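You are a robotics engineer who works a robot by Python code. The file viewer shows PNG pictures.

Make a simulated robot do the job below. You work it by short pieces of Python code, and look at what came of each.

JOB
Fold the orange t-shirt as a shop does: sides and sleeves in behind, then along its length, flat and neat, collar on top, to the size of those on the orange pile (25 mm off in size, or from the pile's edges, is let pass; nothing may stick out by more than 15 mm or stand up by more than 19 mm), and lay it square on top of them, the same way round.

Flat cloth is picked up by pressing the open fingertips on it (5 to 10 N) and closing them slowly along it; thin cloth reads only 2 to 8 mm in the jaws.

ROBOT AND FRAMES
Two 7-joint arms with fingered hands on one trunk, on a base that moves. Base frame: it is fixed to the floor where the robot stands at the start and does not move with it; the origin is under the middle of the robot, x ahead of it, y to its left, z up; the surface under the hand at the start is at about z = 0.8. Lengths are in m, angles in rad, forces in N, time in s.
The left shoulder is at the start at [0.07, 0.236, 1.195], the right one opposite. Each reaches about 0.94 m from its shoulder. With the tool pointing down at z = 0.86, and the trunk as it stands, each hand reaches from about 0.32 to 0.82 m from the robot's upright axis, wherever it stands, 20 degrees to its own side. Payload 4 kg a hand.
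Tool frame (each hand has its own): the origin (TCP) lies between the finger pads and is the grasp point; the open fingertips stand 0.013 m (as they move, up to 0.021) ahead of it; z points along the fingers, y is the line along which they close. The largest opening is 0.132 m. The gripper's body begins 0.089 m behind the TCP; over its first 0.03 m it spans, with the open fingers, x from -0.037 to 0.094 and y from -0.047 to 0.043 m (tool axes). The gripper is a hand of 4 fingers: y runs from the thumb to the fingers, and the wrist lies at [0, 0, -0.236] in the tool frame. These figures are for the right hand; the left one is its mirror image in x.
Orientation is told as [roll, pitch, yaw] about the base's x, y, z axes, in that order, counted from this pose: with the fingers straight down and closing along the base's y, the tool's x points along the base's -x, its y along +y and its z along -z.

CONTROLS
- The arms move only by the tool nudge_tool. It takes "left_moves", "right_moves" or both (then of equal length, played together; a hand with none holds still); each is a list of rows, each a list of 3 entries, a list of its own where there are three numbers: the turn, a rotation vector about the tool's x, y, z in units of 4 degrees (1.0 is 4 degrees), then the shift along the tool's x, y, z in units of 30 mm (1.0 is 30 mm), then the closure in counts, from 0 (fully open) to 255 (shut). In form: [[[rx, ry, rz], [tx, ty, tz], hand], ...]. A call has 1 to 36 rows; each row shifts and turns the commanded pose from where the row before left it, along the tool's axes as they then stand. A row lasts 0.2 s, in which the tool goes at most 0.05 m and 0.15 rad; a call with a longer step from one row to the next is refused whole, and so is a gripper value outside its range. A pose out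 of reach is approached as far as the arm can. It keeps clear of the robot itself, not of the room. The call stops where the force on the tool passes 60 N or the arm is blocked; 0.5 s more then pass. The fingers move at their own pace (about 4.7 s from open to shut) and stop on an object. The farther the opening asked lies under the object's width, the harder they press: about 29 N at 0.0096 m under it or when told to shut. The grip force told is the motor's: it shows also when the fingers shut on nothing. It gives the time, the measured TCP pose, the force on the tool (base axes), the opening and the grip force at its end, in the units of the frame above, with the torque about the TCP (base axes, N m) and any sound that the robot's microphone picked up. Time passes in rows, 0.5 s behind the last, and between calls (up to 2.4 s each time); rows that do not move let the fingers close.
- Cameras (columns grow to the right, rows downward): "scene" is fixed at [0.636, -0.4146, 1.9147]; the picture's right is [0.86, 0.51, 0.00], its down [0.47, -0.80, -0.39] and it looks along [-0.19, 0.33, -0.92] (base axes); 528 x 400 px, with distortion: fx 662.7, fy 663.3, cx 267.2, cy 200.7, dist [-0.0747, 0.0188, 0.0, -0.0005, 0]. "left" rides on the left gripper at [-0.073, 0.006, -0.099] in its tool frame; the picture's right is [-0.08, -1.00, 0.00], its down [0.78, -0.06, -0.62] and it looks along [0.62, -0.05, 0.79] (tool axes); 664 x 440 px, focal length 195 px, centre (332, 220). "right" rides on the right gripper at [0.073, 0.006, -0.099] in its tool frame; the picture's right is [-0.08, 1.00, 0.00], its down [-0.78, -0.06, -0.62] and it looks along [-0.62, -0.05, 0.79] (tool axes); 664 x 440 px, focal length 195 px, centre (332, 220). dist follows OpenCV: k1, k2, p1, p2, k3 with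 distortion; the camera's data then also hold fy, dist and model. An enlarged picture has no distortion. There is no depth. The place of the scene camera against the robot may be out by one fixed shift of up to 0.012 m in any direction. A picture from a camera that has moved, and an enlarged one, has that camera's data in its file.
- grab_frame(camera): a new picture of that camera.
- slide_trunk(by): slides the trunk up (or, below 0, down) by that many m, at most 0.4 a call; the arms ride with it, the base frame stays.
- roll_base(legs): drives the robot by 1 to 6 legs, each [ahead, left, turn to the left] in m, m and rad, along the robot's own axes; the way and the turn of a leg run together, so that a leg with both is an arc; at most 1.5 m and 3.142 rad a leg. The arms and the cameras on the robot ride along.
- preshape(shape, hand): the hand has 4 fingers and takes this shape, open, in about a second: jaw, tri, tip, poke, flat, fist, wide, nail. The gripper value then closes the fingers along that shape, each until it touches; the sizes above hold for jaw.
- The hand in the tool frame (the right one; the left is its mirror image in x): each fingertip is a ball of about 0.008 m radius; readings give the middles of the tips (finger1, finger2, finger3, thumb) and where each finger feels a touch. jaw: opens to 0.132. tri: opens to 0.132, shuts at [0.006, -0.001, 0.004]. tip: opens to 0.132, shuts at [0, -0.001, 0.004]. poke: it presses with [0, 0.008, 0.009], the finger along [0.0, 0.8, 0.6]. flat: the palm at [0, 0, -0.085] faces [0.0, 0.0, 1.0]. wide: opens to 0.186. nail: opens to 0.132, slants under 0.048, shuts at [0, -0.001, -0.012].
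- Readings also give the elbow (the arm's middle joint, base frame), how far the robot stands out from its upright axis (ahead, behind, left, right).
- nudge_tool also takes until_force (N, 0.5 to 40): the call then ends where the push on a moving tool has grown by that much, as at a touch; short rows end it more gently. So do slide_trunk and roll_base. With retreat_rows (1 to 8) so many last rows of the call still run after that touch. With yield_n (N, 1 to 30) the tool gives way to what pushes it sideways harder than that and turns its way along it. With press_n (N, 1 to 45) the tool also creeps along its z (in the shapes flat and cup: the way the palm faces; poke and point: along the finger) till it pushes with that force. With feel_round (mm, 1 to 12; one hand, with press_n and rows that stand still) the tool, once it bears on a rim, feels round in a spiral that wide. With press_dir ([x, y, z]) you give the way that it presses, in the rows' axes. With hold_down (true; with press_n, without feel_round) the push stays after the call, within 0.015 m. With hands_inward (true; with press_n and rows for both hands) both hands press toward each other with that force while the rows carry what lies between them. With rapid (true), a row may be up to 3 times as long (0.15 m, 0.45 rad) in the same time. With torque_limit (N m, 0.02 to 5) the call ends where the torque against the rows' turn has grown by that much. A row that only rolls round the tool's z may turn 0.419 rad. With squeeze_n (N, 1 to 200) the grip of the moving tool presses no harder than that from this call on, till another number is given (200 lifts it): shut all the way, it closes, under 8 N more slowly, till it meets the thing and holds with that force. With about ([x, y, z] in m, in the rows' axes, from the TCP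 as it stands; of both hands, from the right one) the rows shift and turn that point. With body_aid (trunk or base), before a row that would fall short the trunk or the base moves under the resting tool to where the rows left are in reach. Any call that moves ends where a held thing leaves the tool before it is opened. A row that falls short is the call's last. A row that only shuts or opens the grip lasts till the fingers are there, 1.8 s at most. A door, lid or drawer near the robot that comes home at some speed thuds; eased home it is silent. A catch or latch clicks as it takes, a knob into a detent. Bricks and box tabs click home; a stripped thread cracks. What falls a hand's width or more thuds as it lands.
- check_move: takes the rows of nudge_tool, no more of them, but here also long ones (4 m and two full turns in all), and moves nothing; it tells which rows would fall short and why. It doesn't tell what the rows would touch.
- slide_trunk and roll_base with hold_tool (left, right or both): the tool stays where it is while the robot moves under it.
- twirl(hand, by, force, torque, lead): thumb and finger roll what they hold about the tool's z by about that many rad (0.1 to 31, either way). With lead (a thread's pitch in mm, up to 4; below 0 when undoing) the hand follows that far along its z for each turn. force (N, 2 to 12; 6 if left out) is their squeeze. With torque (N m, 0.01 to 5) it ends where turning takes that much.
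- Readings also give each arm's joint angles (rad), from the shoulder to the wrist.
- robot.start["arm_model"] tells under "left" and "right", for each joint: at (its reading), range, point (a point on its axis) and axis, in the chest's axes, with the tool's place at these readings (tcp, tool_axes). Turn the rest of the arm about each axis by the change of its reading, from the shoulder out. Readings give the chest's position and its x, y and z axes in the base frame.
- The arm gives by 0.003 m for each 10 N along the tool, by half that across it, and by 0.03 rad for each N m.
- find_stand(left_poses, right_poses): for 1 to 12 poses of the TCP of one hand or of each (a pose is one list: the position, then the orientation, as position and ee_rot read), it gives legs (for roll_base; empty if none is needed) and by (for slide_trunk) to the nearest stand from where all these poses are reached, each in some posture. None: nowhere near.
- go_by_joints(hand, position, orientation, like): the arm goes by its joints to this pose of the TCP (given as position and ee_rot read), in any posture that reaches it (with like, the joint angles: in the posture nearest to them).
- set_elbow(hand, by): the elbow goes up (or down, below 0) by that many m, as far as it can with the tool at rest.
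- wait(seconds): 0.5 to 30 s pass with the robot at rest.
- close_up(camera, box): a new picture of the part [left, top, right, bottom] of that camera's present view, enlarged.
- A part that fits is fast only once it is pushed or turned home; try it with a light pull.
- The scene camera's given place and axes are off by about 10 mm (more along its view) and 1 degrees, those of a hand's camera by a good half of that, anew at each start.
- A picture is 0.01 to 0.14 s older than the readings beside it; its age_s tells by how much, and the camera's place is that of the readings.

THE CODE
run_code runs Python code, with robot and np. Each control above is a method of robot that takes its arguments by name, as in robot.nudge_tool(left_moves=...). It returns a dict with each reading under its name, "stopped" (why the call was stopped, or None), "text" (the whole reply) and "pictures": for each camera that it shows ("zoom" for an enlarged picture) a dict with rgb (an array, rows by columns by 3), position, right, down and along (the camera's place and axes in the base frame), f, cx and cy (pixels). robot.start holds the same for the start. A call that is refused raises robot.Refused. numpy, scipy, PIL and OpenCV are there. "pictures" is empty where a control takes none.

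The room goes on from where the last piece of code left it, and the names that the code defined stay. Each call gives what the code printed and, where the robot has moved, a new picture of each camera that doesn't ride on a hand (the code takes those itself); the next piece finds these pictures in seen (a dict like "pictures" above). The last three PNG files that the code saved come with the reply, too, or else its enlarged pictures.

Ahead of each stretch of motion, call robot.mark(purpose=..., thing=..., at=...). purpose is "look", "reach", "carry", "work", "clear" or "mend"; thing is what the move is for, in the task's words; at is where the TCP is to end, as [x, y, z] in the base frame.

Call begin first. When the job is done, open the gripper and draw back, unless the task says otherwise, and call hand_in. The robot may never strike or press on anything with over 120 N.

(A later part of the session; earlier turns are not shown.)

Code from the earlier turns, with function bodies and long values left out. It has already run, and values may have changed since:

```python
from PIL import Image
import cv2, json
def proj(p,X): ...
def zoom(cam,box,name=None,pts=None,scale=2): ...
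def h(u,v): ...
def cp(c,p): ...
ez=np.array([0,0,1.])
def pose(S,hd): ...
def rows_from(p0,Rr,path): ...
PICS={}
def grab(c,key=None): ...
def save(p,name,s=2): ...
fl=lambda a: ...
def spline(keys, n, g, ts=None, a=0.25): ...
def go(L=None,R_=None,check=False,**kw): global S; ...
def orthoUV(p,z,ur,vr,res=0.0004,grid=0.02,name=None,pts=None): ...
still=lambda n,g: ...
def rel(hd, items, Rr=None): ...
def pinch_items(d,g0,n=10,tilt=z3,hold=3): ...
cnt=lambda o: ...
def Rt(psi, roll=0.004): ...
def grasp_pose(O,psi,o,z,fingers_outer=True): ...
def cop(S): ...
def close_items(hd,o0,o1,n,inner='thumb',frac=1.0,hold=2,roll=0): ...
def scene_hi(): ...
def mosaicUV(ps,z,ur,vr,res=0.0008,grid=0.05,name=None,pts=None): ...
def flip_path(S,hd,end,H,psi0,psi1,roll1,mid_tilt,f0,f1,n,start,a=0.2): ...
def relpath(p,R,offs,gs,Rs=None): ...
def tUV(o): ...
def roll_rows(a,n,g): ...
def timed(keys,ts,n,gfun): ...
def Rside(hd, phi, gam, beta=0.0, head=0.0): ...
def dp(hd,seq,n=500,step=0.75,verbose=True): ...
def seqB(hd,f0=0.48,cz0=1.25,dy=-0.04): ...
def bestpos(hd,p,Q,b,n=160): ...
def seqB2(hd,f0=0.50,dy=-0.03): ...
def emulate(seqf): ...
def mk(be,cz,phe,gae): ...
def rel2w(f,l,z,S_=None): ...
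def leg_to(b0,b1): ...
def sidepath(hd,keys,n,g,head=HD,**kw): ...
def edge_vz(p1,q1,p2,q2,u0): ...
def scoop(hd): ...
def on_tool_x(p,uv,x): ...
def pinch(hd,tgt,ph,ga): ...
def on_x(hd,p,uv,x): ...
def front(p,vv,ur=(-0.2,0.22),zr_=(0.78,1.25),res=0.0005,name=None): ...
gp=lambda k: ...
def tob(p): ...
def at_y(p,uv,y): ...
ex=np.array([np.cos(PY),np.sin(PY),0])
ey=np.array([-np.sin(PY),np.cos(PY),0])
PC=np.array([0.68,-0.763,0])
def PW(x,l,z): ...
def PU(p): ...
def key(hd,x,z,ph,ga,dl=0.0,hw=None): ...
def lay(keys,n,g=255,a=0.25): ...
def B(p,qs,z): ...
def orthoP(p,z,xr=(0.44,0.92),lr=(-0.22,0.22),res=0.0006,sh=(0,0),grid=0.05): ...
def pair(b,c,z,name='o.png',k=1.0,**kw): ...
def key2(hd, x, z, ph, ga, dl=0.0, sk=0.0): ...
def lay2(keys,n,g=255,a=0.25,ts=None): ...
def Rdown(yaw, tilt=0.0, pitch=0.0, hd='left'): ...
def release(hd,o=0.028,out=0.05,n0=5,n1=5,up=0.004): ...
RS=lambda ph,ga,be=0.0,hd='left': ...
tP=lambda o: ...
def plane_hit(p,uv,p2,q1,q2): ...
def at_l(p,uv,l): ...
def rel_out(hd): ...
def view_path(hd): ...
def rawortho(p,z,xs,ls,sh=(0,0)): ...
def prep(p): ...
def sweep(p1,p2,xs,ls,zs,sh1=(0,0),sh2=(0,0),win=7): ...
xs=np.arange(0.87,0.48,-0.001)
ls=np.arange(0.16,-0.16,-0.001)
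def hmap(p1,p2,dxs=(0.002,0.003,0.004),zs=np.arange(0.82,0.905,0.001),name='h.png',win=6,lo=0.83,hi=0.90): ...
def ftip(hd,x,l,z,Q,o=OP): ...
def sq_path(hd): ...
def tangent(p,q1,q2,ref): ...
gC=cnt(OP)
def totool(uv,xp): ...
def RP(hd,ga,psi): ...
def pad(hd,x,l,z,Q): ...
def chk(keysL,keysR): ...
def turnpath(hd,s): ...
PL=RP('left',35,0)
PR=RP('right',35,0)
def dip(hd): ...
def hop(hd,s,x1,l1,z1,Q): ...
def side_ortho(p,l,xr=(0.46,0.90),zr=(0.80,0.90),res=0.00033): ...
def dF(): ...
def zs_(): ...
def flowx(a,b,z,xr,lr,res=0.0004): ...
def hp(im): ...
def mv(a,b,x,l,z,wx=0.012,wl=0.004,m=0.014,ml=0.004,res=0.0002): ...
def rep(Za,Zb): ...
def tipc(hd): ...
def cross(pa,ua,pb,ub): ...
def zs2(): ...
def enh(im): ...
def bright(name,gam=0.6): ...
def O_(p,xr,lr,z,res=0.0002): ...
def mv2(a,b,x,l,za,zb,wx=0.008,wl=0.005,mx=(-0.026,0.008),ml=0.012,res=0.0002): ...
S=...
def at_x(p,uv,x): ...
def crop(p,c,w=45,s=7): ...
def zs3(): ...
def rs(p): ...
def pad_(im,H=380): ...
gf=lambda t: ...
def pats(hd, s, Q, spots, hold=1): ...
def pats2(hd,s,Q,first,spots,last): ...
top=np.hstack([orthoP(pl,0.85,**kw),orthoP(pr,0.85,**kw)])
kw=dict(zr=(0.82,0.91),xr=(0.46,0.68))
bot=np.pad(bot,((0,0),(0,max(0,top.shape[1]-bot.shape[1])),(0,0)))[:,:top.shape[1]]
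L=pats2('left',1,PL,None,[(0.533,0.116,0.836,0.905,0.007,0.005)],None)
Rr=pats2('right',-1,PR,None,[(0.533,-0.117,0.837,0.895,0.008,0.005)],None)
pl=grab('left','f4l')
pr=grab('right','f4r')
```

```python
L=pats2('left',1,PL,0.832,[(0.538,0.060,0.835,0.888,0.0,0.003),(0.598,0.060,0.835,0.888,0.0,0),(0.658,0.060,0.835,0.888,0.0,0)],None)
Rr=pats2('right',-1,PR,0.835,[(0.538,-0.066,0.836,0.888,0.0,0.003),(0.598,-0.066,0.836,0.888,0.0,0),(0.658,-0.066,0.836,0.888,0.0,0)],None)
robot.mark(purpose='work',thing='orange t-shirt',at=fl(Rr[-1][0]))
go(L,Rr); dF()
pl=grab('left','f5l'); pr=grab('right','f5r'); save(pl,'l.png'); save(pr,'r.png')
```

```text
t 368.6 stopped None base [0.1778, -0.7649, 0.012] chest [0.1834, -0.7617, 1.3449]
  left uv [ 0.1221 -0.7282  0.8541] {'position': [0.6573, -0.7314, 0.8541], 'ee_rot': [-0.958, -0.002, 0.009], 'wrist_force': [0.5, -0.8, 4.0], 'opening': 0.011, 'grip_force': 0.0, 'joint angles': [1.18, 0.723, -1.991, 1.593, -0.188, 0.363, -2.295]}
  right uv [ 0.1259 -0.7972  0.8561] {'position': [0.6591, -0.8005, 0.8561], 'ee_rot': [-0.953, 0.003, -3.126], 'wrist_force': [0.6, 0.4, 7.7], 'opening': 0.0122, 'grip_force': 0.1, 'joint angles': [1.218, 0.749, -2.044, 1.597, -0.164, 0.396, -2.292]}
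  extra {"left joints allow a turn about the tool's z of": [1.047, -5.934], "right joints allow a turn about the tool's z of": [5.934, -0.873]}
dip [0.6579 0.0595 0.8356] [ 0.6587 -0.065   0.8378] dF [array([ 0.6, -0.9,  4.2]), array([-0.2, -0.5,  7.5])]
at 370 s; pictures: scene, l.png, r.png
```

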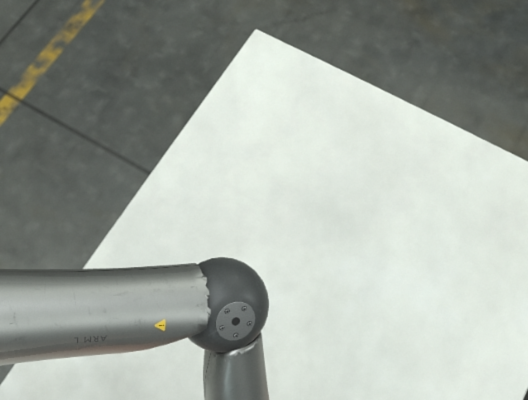

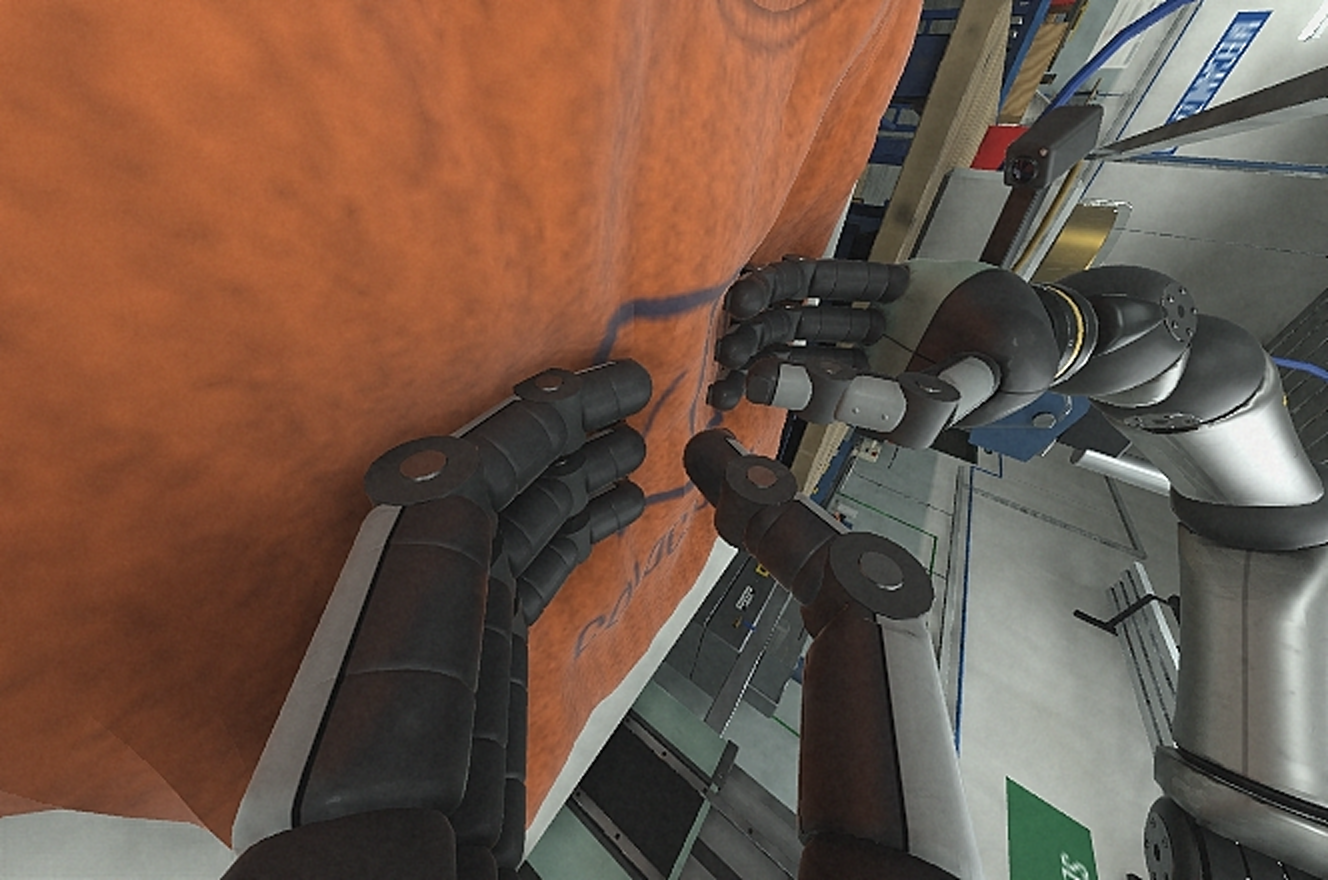

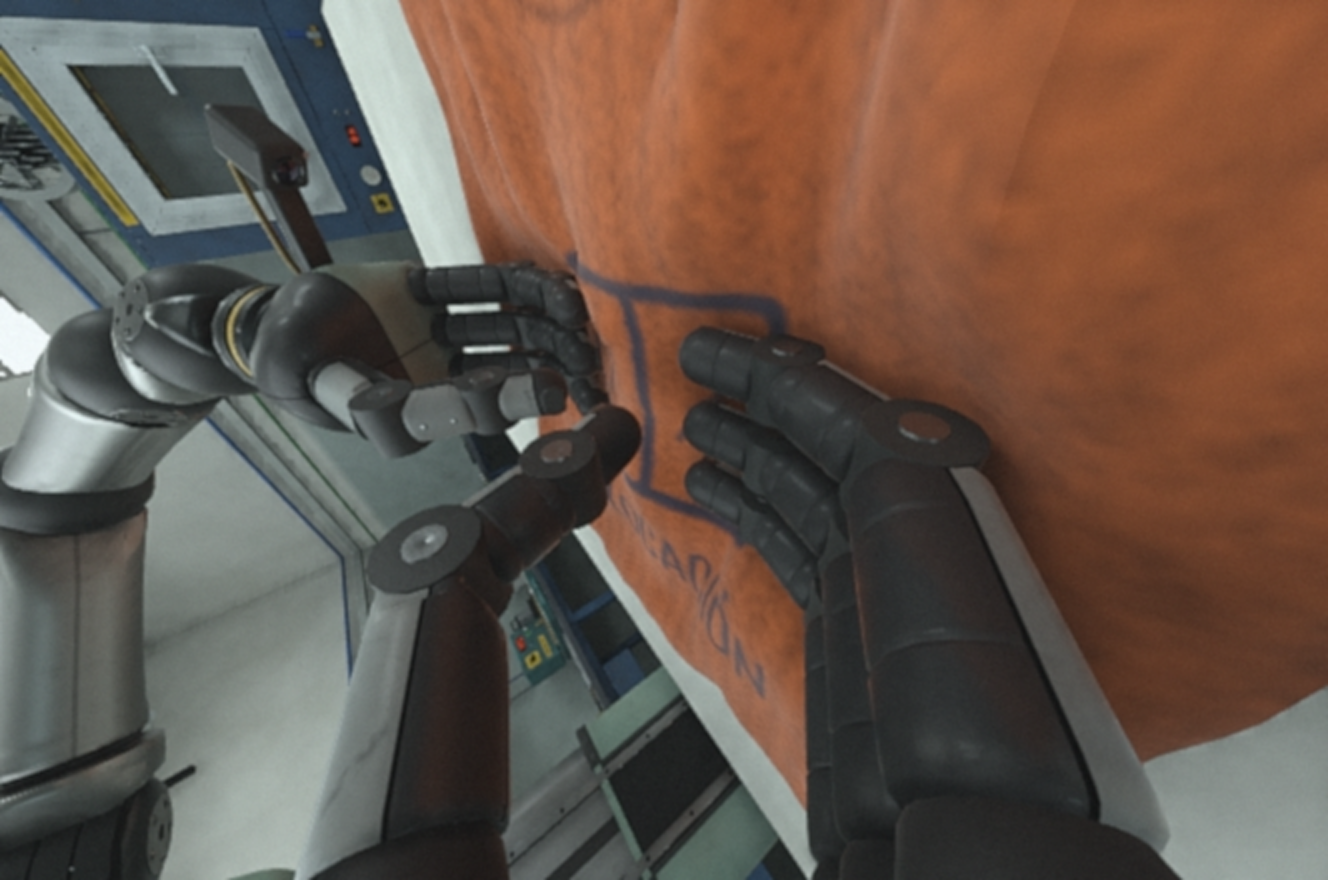

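```python
print(dip('left'),dip('right'),S['t'])
L=pats2('left',1,PL,None,[(0.718,0.062,0.834,0.885,0.0,0),(0.776,0.072,0.833,0.885,0.0,0)],None)
Rr=pats2('right',-1,PR,None,[(0.718,-0.068,0.838,0.885,0.0,0),(0.776,-0.080,0.836,0.885,0.0,0)],None)
robot.mark(purpose='work',thing='orange t-shirt',at=fl(Rr[-1][0]))
go(L,Rr); dF()
VL=RP('left',58,0); VR=RP('right',58,0)
ks={}
for hd,s,Q,V in(('left',1,PL,VL),('right',-1,PR,VR)):
    p,Q0=pose(S,hd); ks[hd]=[(p,Q0),(p+0.05*ez+s*0.008*ey,Q),(PW(0.725,s*0.125,1.05),V)]
gf=lambda t:int(round(gC*(1-np.clip((t-0.3)/0.3,0,1))))
L=timed(ks['left'],[0,0.28,1],13,gf); Rr=timed(ks['right'],[0,0.28,1],13,gf)
t=robot.check_move(left_moves=rows_from(*pose(S,'left'),L),right_moves=rows_from(*pose(S,'right'),Rr))['text']; print(t[:200])
if t.startswith('every'):
    robot.mark(purpose='clear',thing='orange t-shirt',at=fl(Rr[-1][0]))
    go(L,Rr)
```

```text
[0.6579 0.0595 0.8356] [ 0.6587 -0.065   0.8378] 368.6
t 374.2 stopped None base [0.1778, -0.7648, 0.012] chest [0.1846, -0.7612, 1.3454]
  left uv [ 0.2398 -0.7106  0.8518] {'position': [0.7754, -0.7172, 0.8518], 'ee_rot': [-0.96, 0.002, 0.016], 'wrist_force': [-0.2, -0.2, 2.5], 'opening': 0.0116, 'grip_force': 0.0, 'joint angles': [1.204, 0.51, -1.965, 1.108, -0.229, 0.672, -2.255]}
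  right uv [ 0.2436 -0.808   0.8538] {'position': [0.7764, -0.8147, 0.8538], 'ee_rot': [-0.967, -0.004, -3.124], 'wrist_force': [1.0, 0.8, 5.3], 'opening': 0.0128, 'grip_force': 0.1, 'joint angles': [1.216, 0.538, -1.988, 1.098, -0.218, 0.724, -2.265]}
  extra {"left joints allow a turn about the tool's z of": [1.222, -6.283], "right joints allow a turn about the tool's z of": [6.283, -1.222]}
dip [0.7759 0.0722 0.8333] [ 0.7758 -0.0804  0.8351] dF [array([-0.1, -0.3,  2.7]), array([ 0.2, -0.1,  5.1])]
every row is in reach
left fingertips at the last pose, as now bent (base frame): [[0.746, -0.628, 1.038], [0.723, -0.628, 1.038], [0.7, -0.628, 1.038], [0.724, -0.651, 1.053]]
right fingertips at the
t 377.4 stopped None base [0.1778, -0.7648, 0.012] chest [0.1855, -0.7615, 1.3441]
  left uv [ 0.186  -0.6311  1.0485] {'position': [0.7239, -0.6362, 1.0485], 'ee_rot': [-0.564, 0.004, 0.011], 'wrist_force': [-0.2, 0.0, 0.1], 'opening': 0.1177, 'grip_force': 0.0, 'joint angles': [1.838, 0.805, -2.039, 1.789, -0.766, 0.419, -2.047]}
  right uv [ 0.1955 -0.8821  1.0472] {'position': [0.7262, -0.8874, 1.0472], 'ee_rot': [-0.564, 0.004, -3.134], 'wrist_force': [0.7, 0.6, -0.1], 'opening': 0.1305, 'grip_force': 0.0, 'joint angles': [1.866, 0.826, -2.086, 1.798, -0.742, 0.426, -2.056]}
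  extra {"left joints allow a turn about the tool's z of": [1.047, -5.236], "right joints allow a turn about the tool's z of": [5.236, -1.047]}
at 378 s; pictures: scene
```

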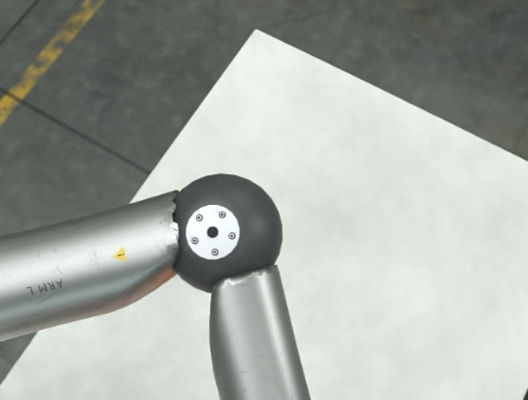

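```python
pl=grab('left','g1l'); pr=grab('right','g1r'); save(pl,'l.png'); save(pr,'r.png')
print(PU(pl['position']),PU(pr['position']))
pair(pl,pr,0.845,k=0,res=0.00066)
```

```text
[0.8053 0.1786 1.1223] [ 0.7967 -0.1785  1.122 ]
at 378 s; pictures: l.png, r.png, o.png
```

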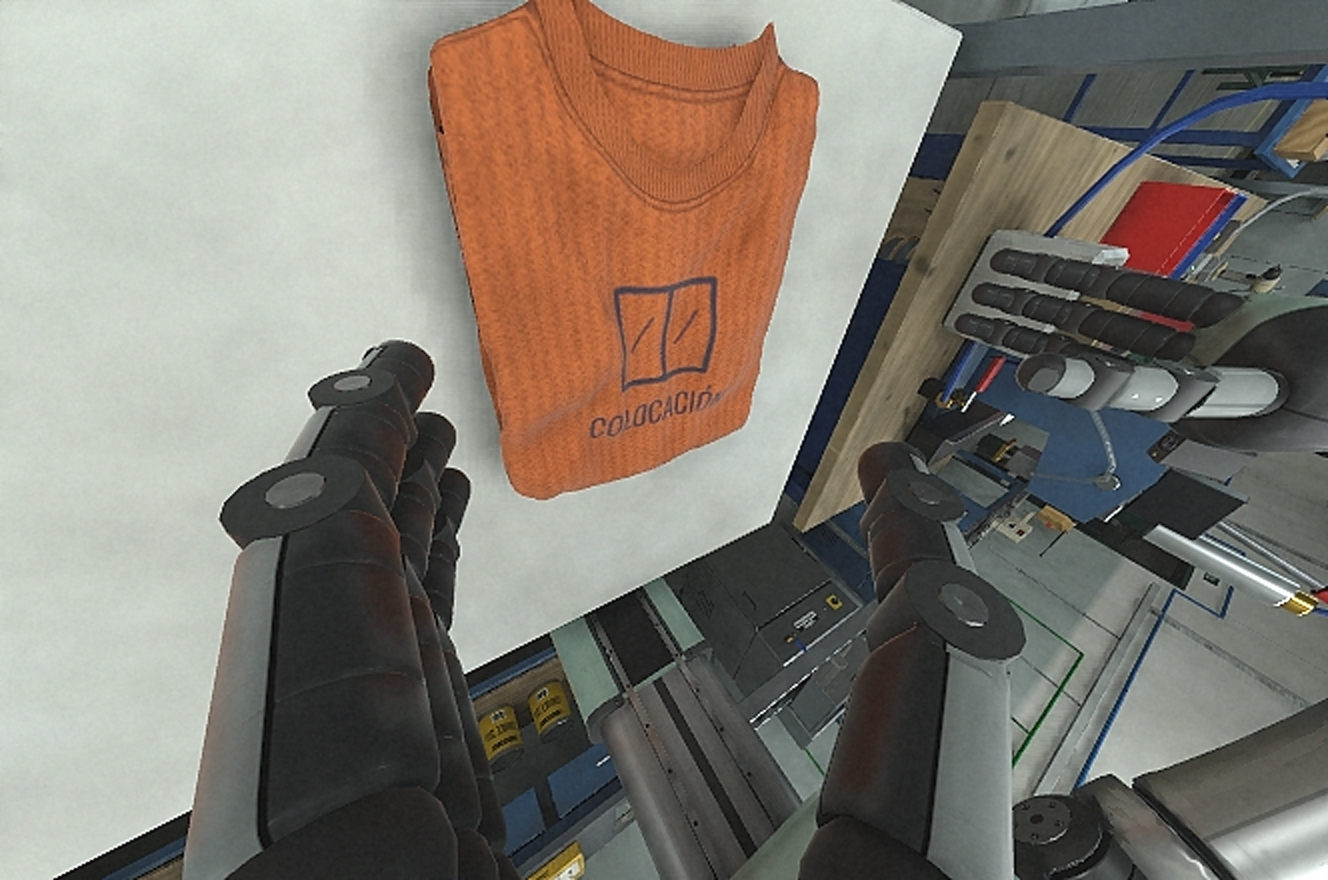

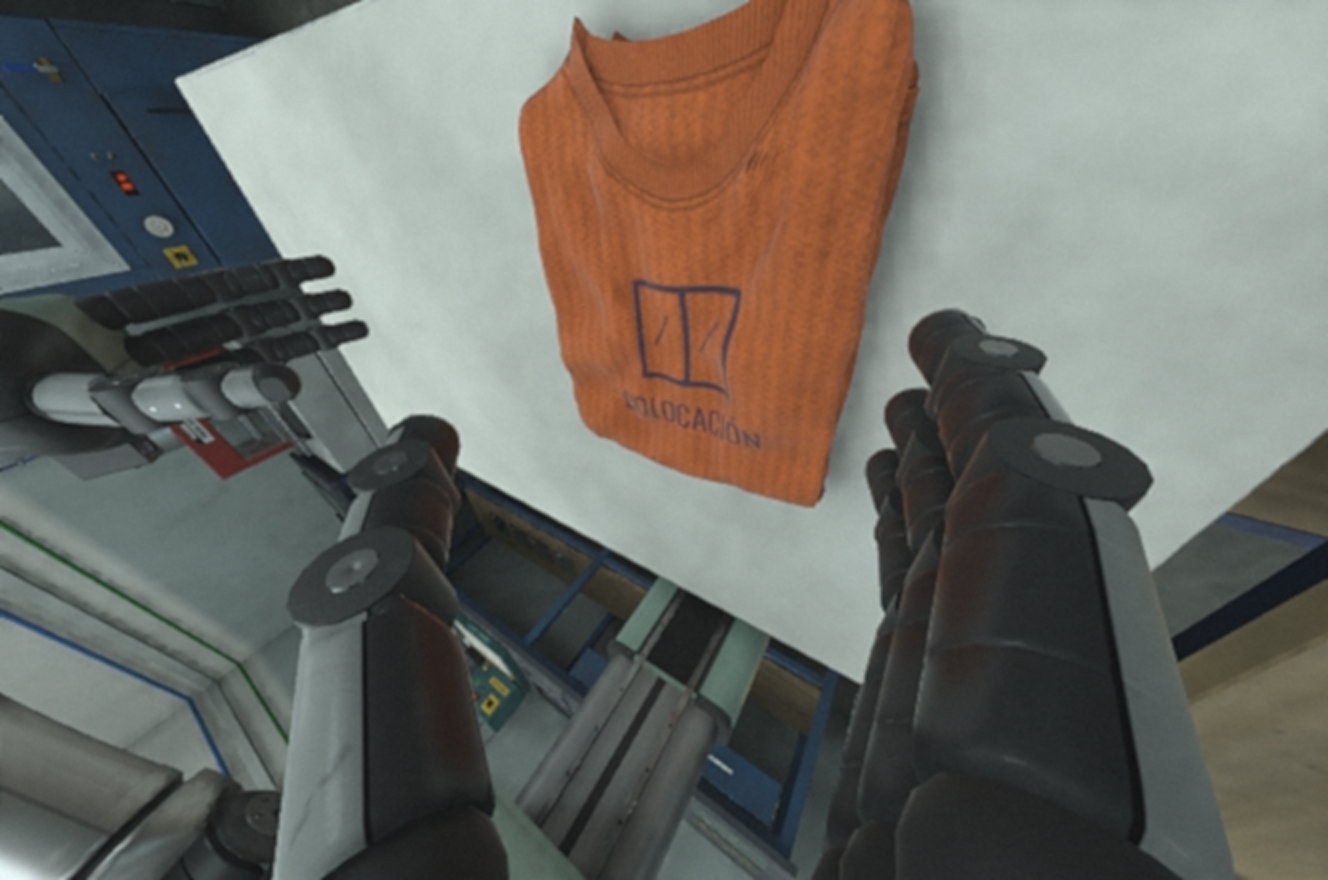

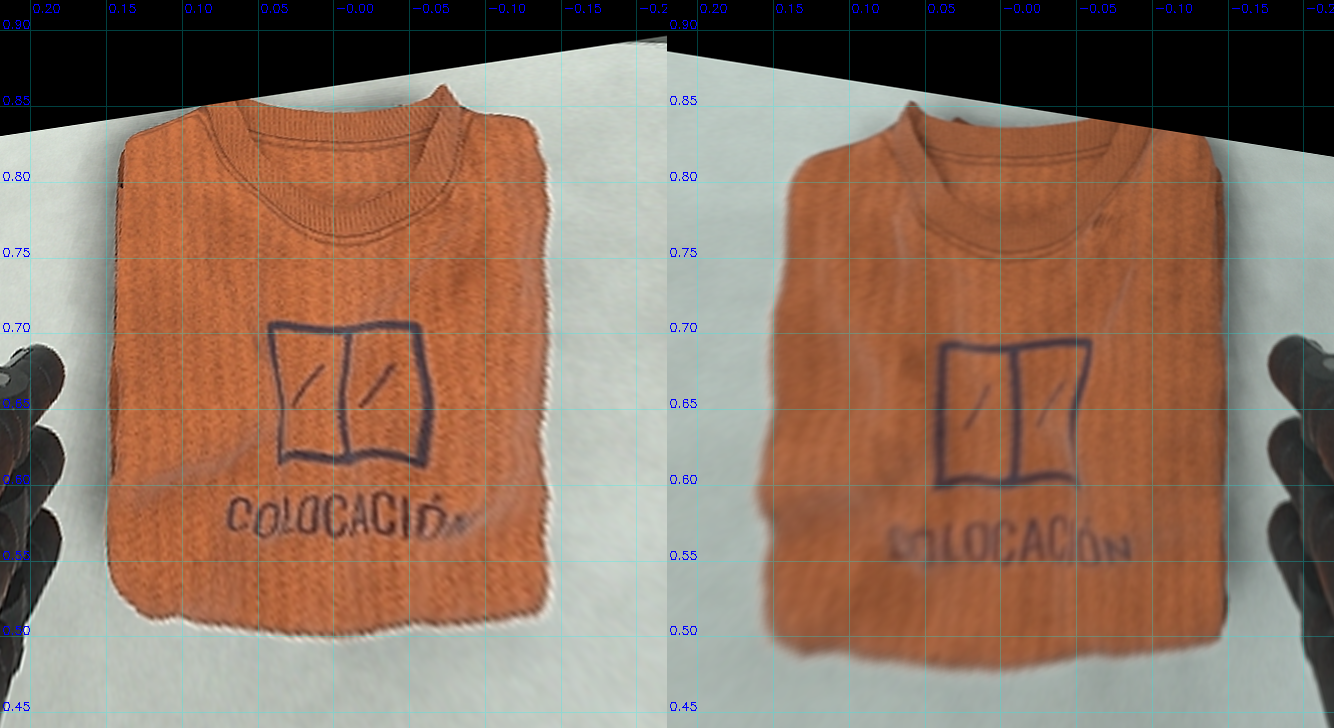

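```python
ql=prep(cp('left',zoom('left',[200,0,430,260],'l.png'))); qr=prep(cp('right',zoom('right',[245,0,475,260],'r.png')))
PICS['g1zl']=ql; PICS['g1zr']=qr
print(xs[[0,-1]],ls[[0,-1]],len(xs),len(ls))
Zh,Ch=hmap(ql,qr,dxs=(0.004,0.005,0.006,0.007,0.008,0.009,0.010,0.011),zs=np.arange(0.815,0.89,0.001),lo=0.825,hi=0.88,win=7)
```

```text
[0.87  0.481] [ 0.16  -0.159] 390 320
at 378 s; pictures: l.png, r.png, h.png
```

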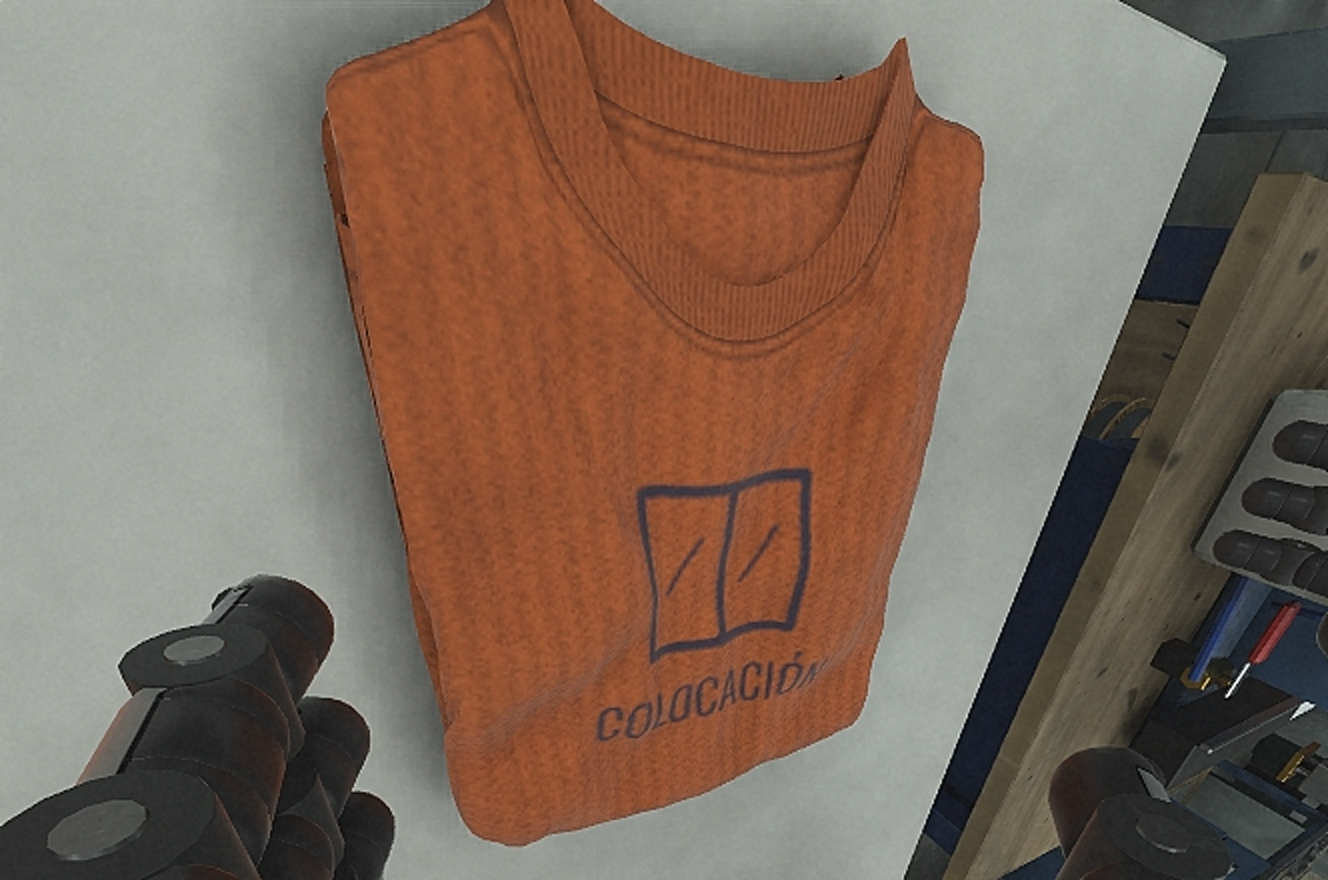

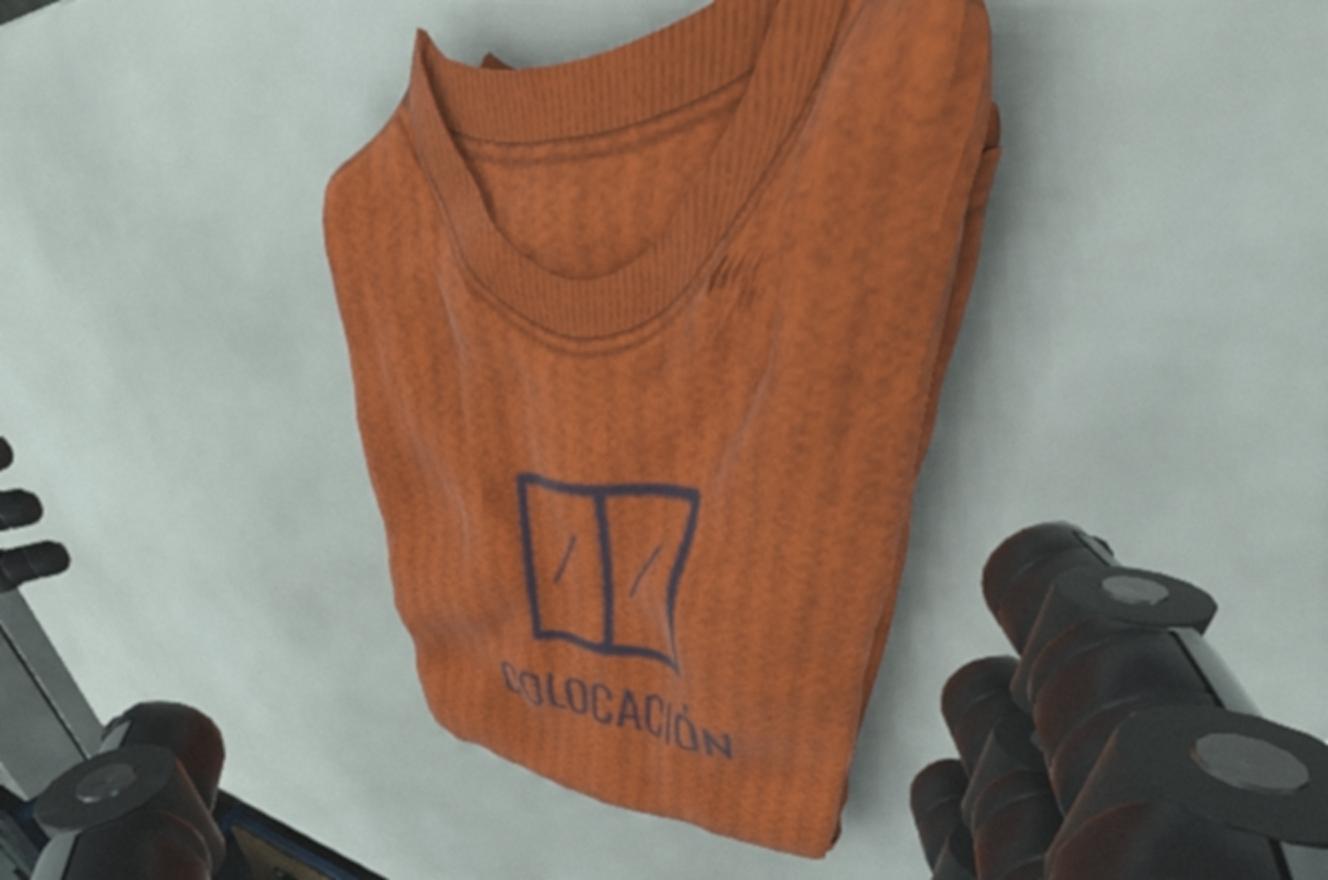

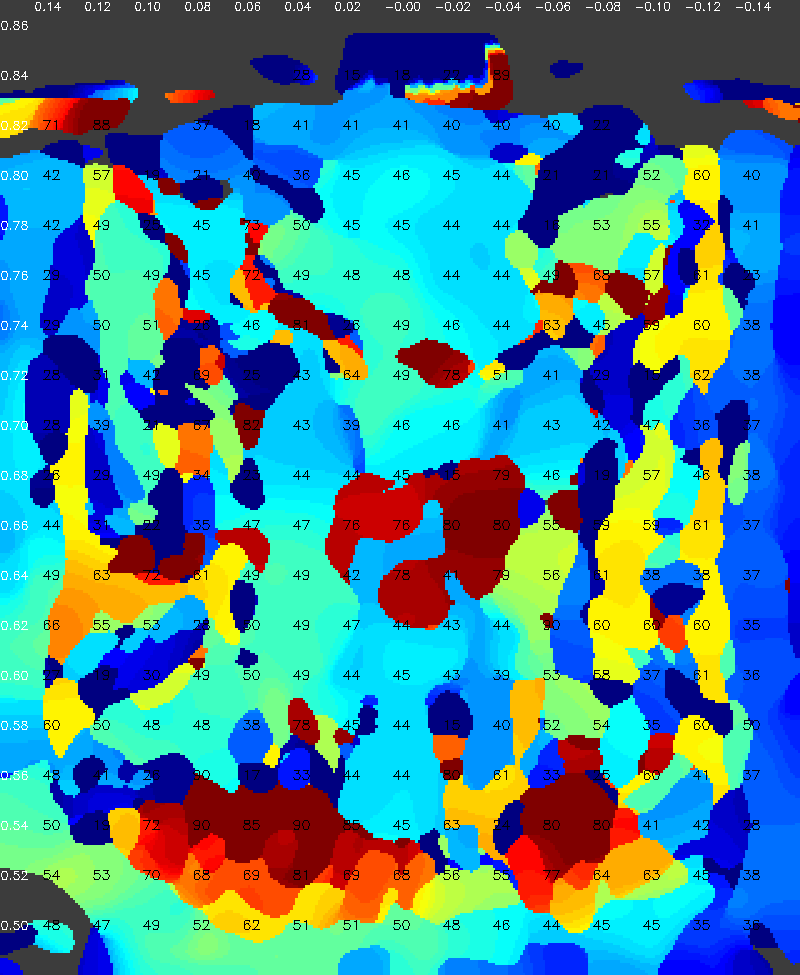

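```python
def tiles(cam,u0,u1,v0,v1,w=120,hh=80):
    out=[]
    for v in np.linspace(v0,v1-hh,4):
        for u in np.linspace(u0,u1-w,2):
            out.append(prep(cp(cam,zoom(cam,[int(u),int(v),int(u)+w,int(v)+hh]))))
    return out
TL=tiles('left',205,418,0,260); TR=tiles('right',250,468,0,262)
pts=[((641,490),(521,477)),((734,490),(601,490)),((808,473),(697,494)),((655,658),(538,636)),((722,641),(610,650)),((792,626),(676,666)),((735,341),(590,338)),((745,285),(585,277))]
for a,b in pts:
    P_=tP([(ql,h(*a)),(qr,h(*b))])[0]; print(P_,'dx',round((B(ql,[a],P_[2])[0][0]-B(qr,[b],P_[2])[0][0])/2,4))
```

```text
[0.6981 0.0381 0.8417] dx 0.007
[ 0.6958 -0.0113  0.8451] dx 0.005
[ 0.6985 -0.0595  0.8428] dx 0.0055
[0.61   0.0333 0.849 ] dx 0.008
[ 0.6083 -0.0124  0.8447] dx 0.007
[ 0.6133 -0.0563  0.8529] dx 0.0055
[ 0.7587 -0.0073  0.842 ] dx 0.0055
[ 0.7797 -0.008   0.845 ] dx 0.005
at 378 s; pictures: 700_zoom.png, 701_zoom.png, 702_zoom.png
```

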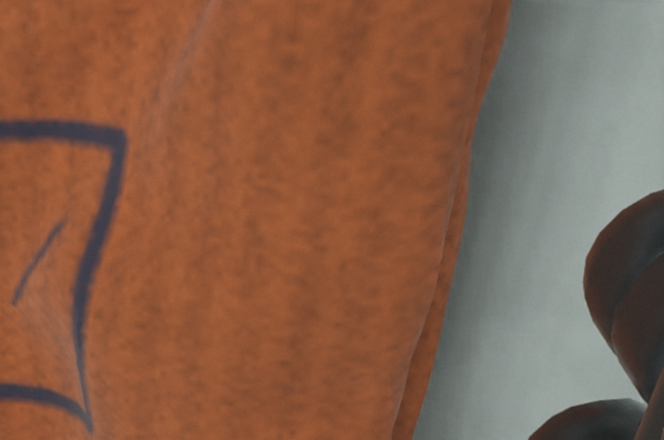

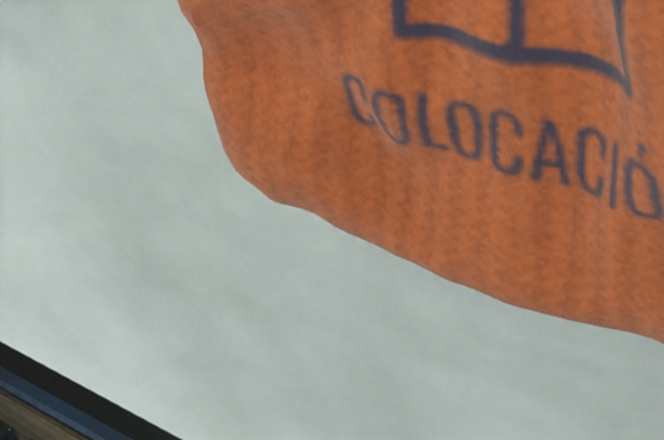

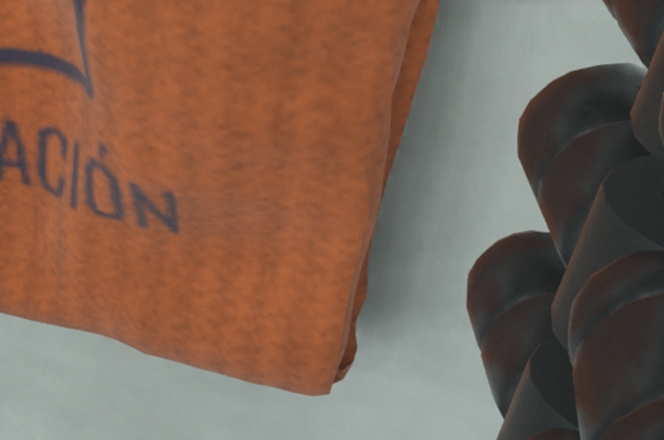

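```python
def tile_ortho(T,Z,xx,ll,dx):
    L_,X_=np.meshgrid(ll,xx); Wd=PC+((X_+dx)[...,None]-0.68)*ex+L_[...,None]*ey+np.broadcast_to(Z,X_.shape)[...,None]*ez
    num=np.zeros(X_.shape,np.float32); den=np.zeros(X_.shape,np.float32)
    for p in T:
        uv,_=proj(p,Wd); g=p['band']; H,W_=g.shape
        w=np.clip(np.minimum(np.minimum(uv[...,0],W_-1-uv[...,0]),np.minimum(uv[...,1],H-1-uv[...,1]))/25,0,1).astype(np.float32)
        if w.max()<=0: continue
        num+=w*cv2.remap(g,uv[...,0].astype(np.float32),uv[...,1].astype(np.float32),cv2.INTER_LINEAR); den+=w
    return num/np.maximum(den,1e-3),den>0.05
def band(T):
    for p in T:
        rgb=p['rgb'].astype(np.float32); g=np.log(rgb[...,0]+rgb[...,1]+10); m=((rgb[...,0]>1.35*rgb[...,1])).astype(np.float32); m=cv2.erode(m,np.ones((5,5)))
        lo_=cv2.GaussianBlur(g*m,(0,0),9)/np.maximum(cv2.GaussianBlur(m,(0,0),9),1e-3)
        p['band']=(np.clip(cv2.GaussianBlur(g,(0,0),1.6)-lo_,-0.06,0.06)*m).astype(np.float32)
def sgm(C,P1=0.03,P2=0.5):
    out=np.zeros_like(C)
    for ax in(1,2):
        for flip in(False,True):
            A=np.moveaxis(C,ax,0); A=A[::-1] if flip else A; Lc=np.empty_like(A); Lc[0]=A[0]
            for i in range(1,len(A)):
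                q=Lc[i-1]; m=q.min(0); b=np.minimum(q,m+P2)
                for k in(1,2,3):
                    b[k:]=np.minimum(b[k:],q[:-k]+P1*k**1.5); b[:-k]=np.minimum(b[:-k],q[k:]+P1*k**1.5)
                Lc[i]=A[i]+b-m
            out+=np.moveaxis(Lc[::-1] if flip else Lc,0,ax)
    return out
def heights(TL,TR,dxf,xr=(0.485,0.84),zs=np.arange(0.826,0.882,0.001),dd=(-0.0012,0,0.0012),name='h.png'):
    band(TL); band(TR)
    xx=np.arange(xr[1],xr[0],-0.0008); ll=np.arange(0.152,-0.152,-0.0008); L_,X_=np.meshgrid(ll,xx); V=[]
    for z in zs:
        best=None
        for d in dd:
            dx=dxf(X_,L_)+d; A,o1=tile_ortho(TL,z,xx,ll,dx); Bq,o2=tile_ortho(TR,z,xx,ll,-dx)
            A=A-cv2.GaussianBlur(A,(1,0),sigmaX=0.1,sigmaY=6) if False else A-cv2.sepFilter2D(A,-1,np.array([1.0]),cv2.getGaussianKernel(31,5))
            Bq=Bq-cv2.sepFilter2D(Bq,-1,np.array([1.0]),cv2.getGaussianKernel(31,5))
            A=cv2.GaussianBlur(A,(0,0),1.0); Bq=cv2.GaussianBlur(Bq,(0,0),1.0)
            G=lambda I:cv2.GaussianBlur(I,(0,0),sigmaX=4,sigmaY=7); c=np.where(o1&o2,G(A*Bq)/np.sqrt((G(A*A)+2e-6)*(G(Bq*Bq)+2e-6)),0)
            best=c if best is None else np.maximum(best,c)
        V.append(best[::3,::3])
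    V=np.array(V,np.float32); k=sgm(1-V,0.05,1.2).argmin(0); Z=zs[k]; Cc=np.take_along_axis(V,k[None],0)[0]; xx=xx[::3]; ll=ll[::3]
    im=cv2.applyColorMap(np.clip((Z-0.83)/0.045*255,0,255).astype(np.uint8),cv2.COLORMAP_JET)[...,::-1].copy(); im[Cc<0.3]=(im[Cc<0.3]*0.35).astype(np.uint8)
    s=6; im=cv2.resize(im,None,fx=s,fy=s,interpolation=cv2.INTER_NEAREST)
    for i in range(4,len(xx),8):
        for j in range(7,len(ll),7):
            if Cc[i,j]>0.3: cv2.putText(im,f'{Z[i,j]*1000-800:.0f}',(j*s-8,i*s+4),0,0.45,(0,0,0),1)
        cv2.putText(im,f'{xx[i]:.2f}',(0,i*s+4),0,0.4,(255,255,255),1)
    for j in range(7,len(ll),7): cv2.putText(im,f'{ll[j]:.2f}',(j*s-16,10),0,0.36,(255,255,255),1)
    Image.fromarray(im).save(name); return xx,ll,Z,Cc
dxf=lambda X,Lq: 0.0052+0.016*np.clip(0.74-X,0,1)**1.0*(1+2*np.clip(0.74-X,0,1))*0.8+0.018*Lq
HX,HLs,HZ,HC=heights(TL,TR,dxf)
m=HC>0.4; print(m.mean(),np.percentile(HZ[m],[2,25,50,75,95,99,100]))
```

```text
0.7197808044264737 [0.831 0.843 0.846 0.851 0.861 0.863 0.877]
at 378 s; pictures: h.png
```

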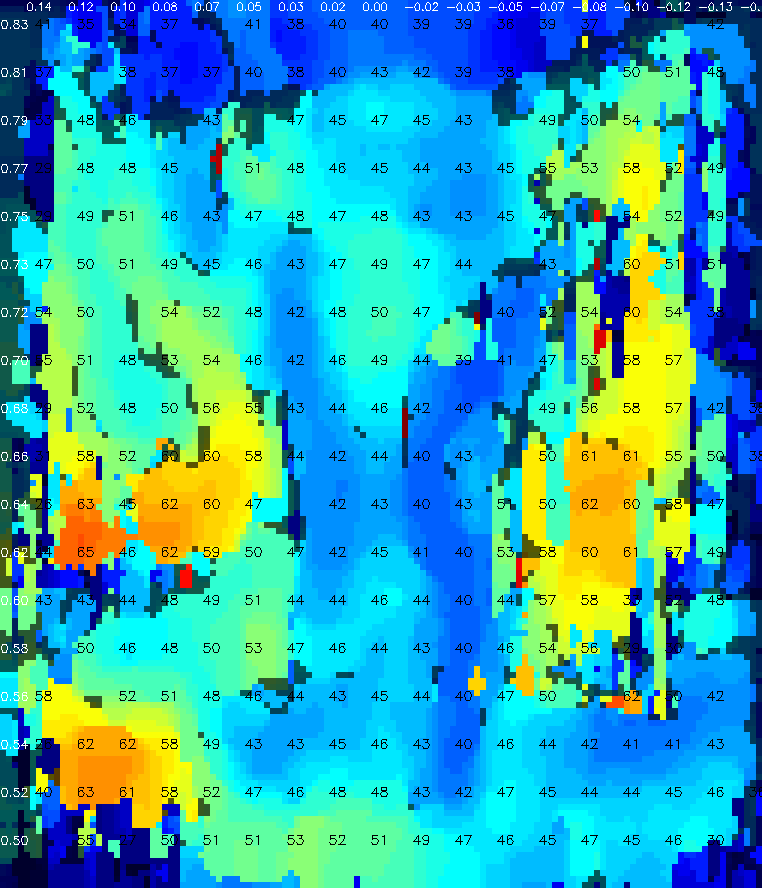

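```python
kl=[pose(S,'left'),pad('left',0.70,0.118,0.895,PL)]; kr=[pose(S,'right'),pad('right',0.765,-0.102,0.895,PR)]
L=spline(kl,18,gC); Rr=spline(kr,18,gC)
def down(hd,x,l,z0,z1,Q,hold=2): return [(*pad(hd,x,l,z0+f*(z1-z0),Q),gC) for f in[0.3,0.6,0.85,1]+[1]*hold]
L+=down('left',0.70,0.118,0.895,0.826,PL); Rr+=down('right',0.765,-0.102,0.895,0.830,PR)
robot.mark(purpose='work',thing='orange t-shirt',at=fl(Rr[-1][0]))
go(L,Rr); dF(); print(tipc('left'),tipc('right'))
```

```text
t 382.9 stopped None base [0.1778, -0.7648, 0.012] chest [0.183, -0.7611, 1.3444]
  left uv [ 0.1625 -0.6679  0.8468] {'position': [0.6994, -0.6723, 0.8468], 'ee_rot': [-0.951, -0.009, 0.009], 'wrist_force': [-0.3, 0.6, 7.8], 'opening': 0.0116, 'grip_force': 0.1, 'joint angles': [1.211, 0.735, -2.021, 1.422, -0.192, 0.548, -2.323]}
  right uv [ 0.2339 -0.8299  0.8519] {'position': [0.7661, -0.8363, 0.8519], 'ee_rot': [-0.956, 0.0, -3.124], 'wrist_force': [0.5, 0.2, 8.4], 'opening': 0.0122, 'grip_force': 0.0, 'joint angles': [1.23, 0.59, -2.014, 1.147, -0.208, 0.719, -2.278]}
  extra {'left_mean force': [-0.33, 0.81, 7.3], 'right_mean force': [0.63, 0.31, 7.84], "left joints allow a turn about the tool's z of": [1.047, -6.109], "right joints allow a turn about the tool's z of": [6.283, -1.222]}
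dip [0.7009 0.1182 0.8285] [ 0.7653 -0.1021  0.8335] dF [array([-0.2,  0.5,  8. ]), array([-0.3, -0.7,  8.2])]
[[0.7246 0.0929 0.8348]
 [0.7002 0.0944 0.8332]
 [0.678  0.0947 0.8339]
 [0.7004 0.0779 0.8581]] [[ 0.7886 -0.0776  0.8405]
 [ 0.7658 -0.0777  0.8387]
 [ 0.7419 -0.0773  0.8391]
 [ 0.7652 -0.0626  0.863 ]]
at 383 s; pictures: scene
```

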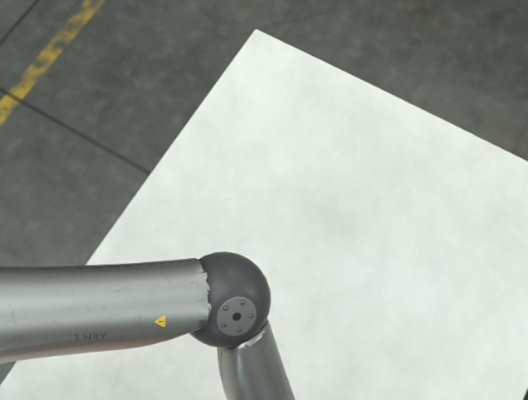

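```python
def seq(hd,s,Q,first,spots):
    d=dip(hd); return [(*pad(hd,d[0],d[1],first,Q),gC)]*2+pats(hd,s,Q,spots,hold=2)
L=seq('left',1,PL,0.824,[(0.648,0.074,0.826,0.888,0,0),(0.622,0.113,0.824,0.888,0.002,0),(0.526,0.108,0.825,0.888,0.002,0.0)])
Rr=seq('right',-1,PR,0.828,[(0.708,-0.098,0.829,0.885,0,0),(0.650,-0.092,0.829,0.885,0,0),(0.594,-0.092,0.829,0.885,0,0)])
robot.mark(purpose='work',thing='orange t-shirt',at=fl(Rr[-1][0]))
go(L,Rr); dF()
ks={}
for hd,s,Q,V in(('left',1,PL,VL),('right',-1,PR,VR)):
    p,Q0=pose(S,hd); ks[hd]=[(p,Q0),(p+0.05*ez+s*0.006*ey,Q),(PW(0.60,s*0.125,1.03),V)]
gf=lambda t:int(round(gC*(1-np.clip((t-0.3)/0.3,0,1))))
L=timed(ks['left'],[0,0.28,1],13,gf); Rr=timed(ks['right'],[0,0.28,1],13,gf)
t=robot.check_move(left_moves=rows_from(*pose(S,'left'),L),right_moves=rows_from(*pose(S,'right'),Rr))['text']; print(t[:200])
if t.startswith('every'):
    robot.mark(purpose='clear',thing='orange t-shirt',at=fl(Rr[-1][0]))
    go(L,Rr)
```

```text
t 390.2 stopped None base [0.1778, -0.7648, 0.012] chest [0.1811, -0.7613, 1.3451]
  left uv [-0.0119 -0.686   0.8442] {'position': [0.5245, -0.6854, 0.8442], 'ee_rot': [-0.963, -0.005, 0.014], 'wrist_force': [-0.2, 0.6, 9.3], 'opening': 0.0116, 'grip_force': 0.1, 'joint angles': [1.126, 0.963, -2.154, 1.916, -0.058, 0.215, -2.464]}
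  right uv [ 0.0624 -0.8262  0.8502] {'position': [0.5947, -0.8277, 0.8502], 'ee_rot': [-0.955, 0.007, -3.135], 'wrist_force': [0.1, 0.0, 15.7], 'opening': 0.0113, 'grip_force': 0.0, 'joint angles': [1.201, 0.88, -2.121, 1.77, -0.103, 0.316, -2.367]}
  extra {'left_mean force': [-0.06, 0.62, 8.48], 'right_mean force': [0.26, -0.17, 14.37], "left joints allow a turn about the tool's z of": [0.698, -5.585], "right joints allow a turn about the tool's z of": [5.76, -0.698]}
dip [0.5256 0.1072 0.8256] [ 0.5938 -0.0913  0.8318] dF [array([-0.1,  0.5,  9.5]), array([-0.7, -0.9, 15.5])]
every row is in reach
left fingertips at the last pose, as now bent (base frame): [[0.623, -0.631, 1.016], [0.6, -0.63, 1.016], [0.577, -0.63, 1.015], [0.601, -0.654, 1.032]]
right fingertips at the l
t 393.4 stopped None base [0.1778, -0.7648, 0.012] chest [0.1837, -0.7617, 1.3453]
  left uv [ 0.0627 -0.6366  1.0269] {'position': [0.6005, -0.6381, 1.0269], 'ee_rot': [-0.564, 0.007, 0.021], 'wrist_force': [-0.2, 0.0, -0.6], 'opening': 0.1096, 'grip_force': 0.0, 'joint angles': [1.745, 1.033, -1.97, 2.206, -0.801, 0.155, -1.963]}
  right uv [ 0.0725 -0.8882  1.0251] {'position': [0.6031, -0.8899, 1.0251], 'ee_rot': [-0.565, -0.007, -3.129], 'wrist_force': [0.8, 0.3, 0.3], 'opening': 0.114, 'grip_force': 0.1, 'joint angles': [1.784, 1.061, -2.025, 2.199, -0.789, 0.185, -2.005]}
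  extra {"left joints allow a turn about the tool's z of": [1.047, -4.887], "right joints allow a turn about the tool's z of": [5.061, -1.047]}
at 394 s; pictures: scene
```

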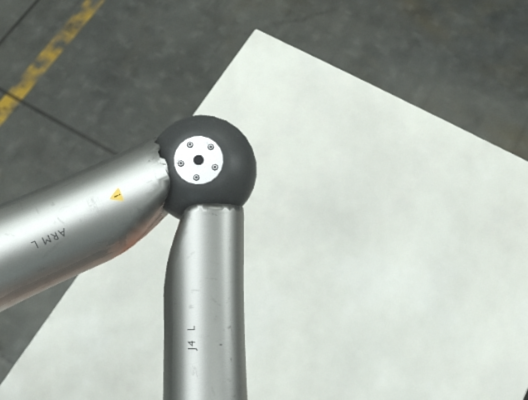

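```python
pl=grab('left','g2l'); pr=grab('right','g2r')
print(PU(pl['position']),PU(pr['position']))
def tiles2(cam,u0,u1,v0,v1,w=135,hh=90,nv=3,nu=2):
    return [prep(cp(cam,zoom(cam,[int(u),int(v),int(u)+w,int(v)+hh]))) for v in np.linspace(v0,v1-hh,nv) for u in np.linspace(u0,u1-w,nu)]
TL2=tiles2('left',185,430,0,215); TR2=tiles2('right',240,490,0,215)
save(pl,'l.png'); pair(pl,pr,0.845,k=0,res=0.00066,xr=(0.44,0.78))
dxf2=lambda X,Lq: 0.0048+0.016*np.clip(0.62-X,0,1)+0.015*Lq
HX2,HL2,HZ2,HC2=heights(TL2,TR2,dxf2,xr=(0.485,0.72),dd=(-0.0015,0,0.0015))
m=HC2>0.4; print(m.mean(),np.percentile(HZ2[m],[2,25,50,75,95,99,100]))
```

```text
[0.6823 0.1794 1.1001] [ 0.675  -0.1796  1.0987]
0.6661578017033585 [0.829 0.845 0.849 0.855 0.863 0.873 0.882]
at 394 s; pictures: l.png, o.png, h.png
```

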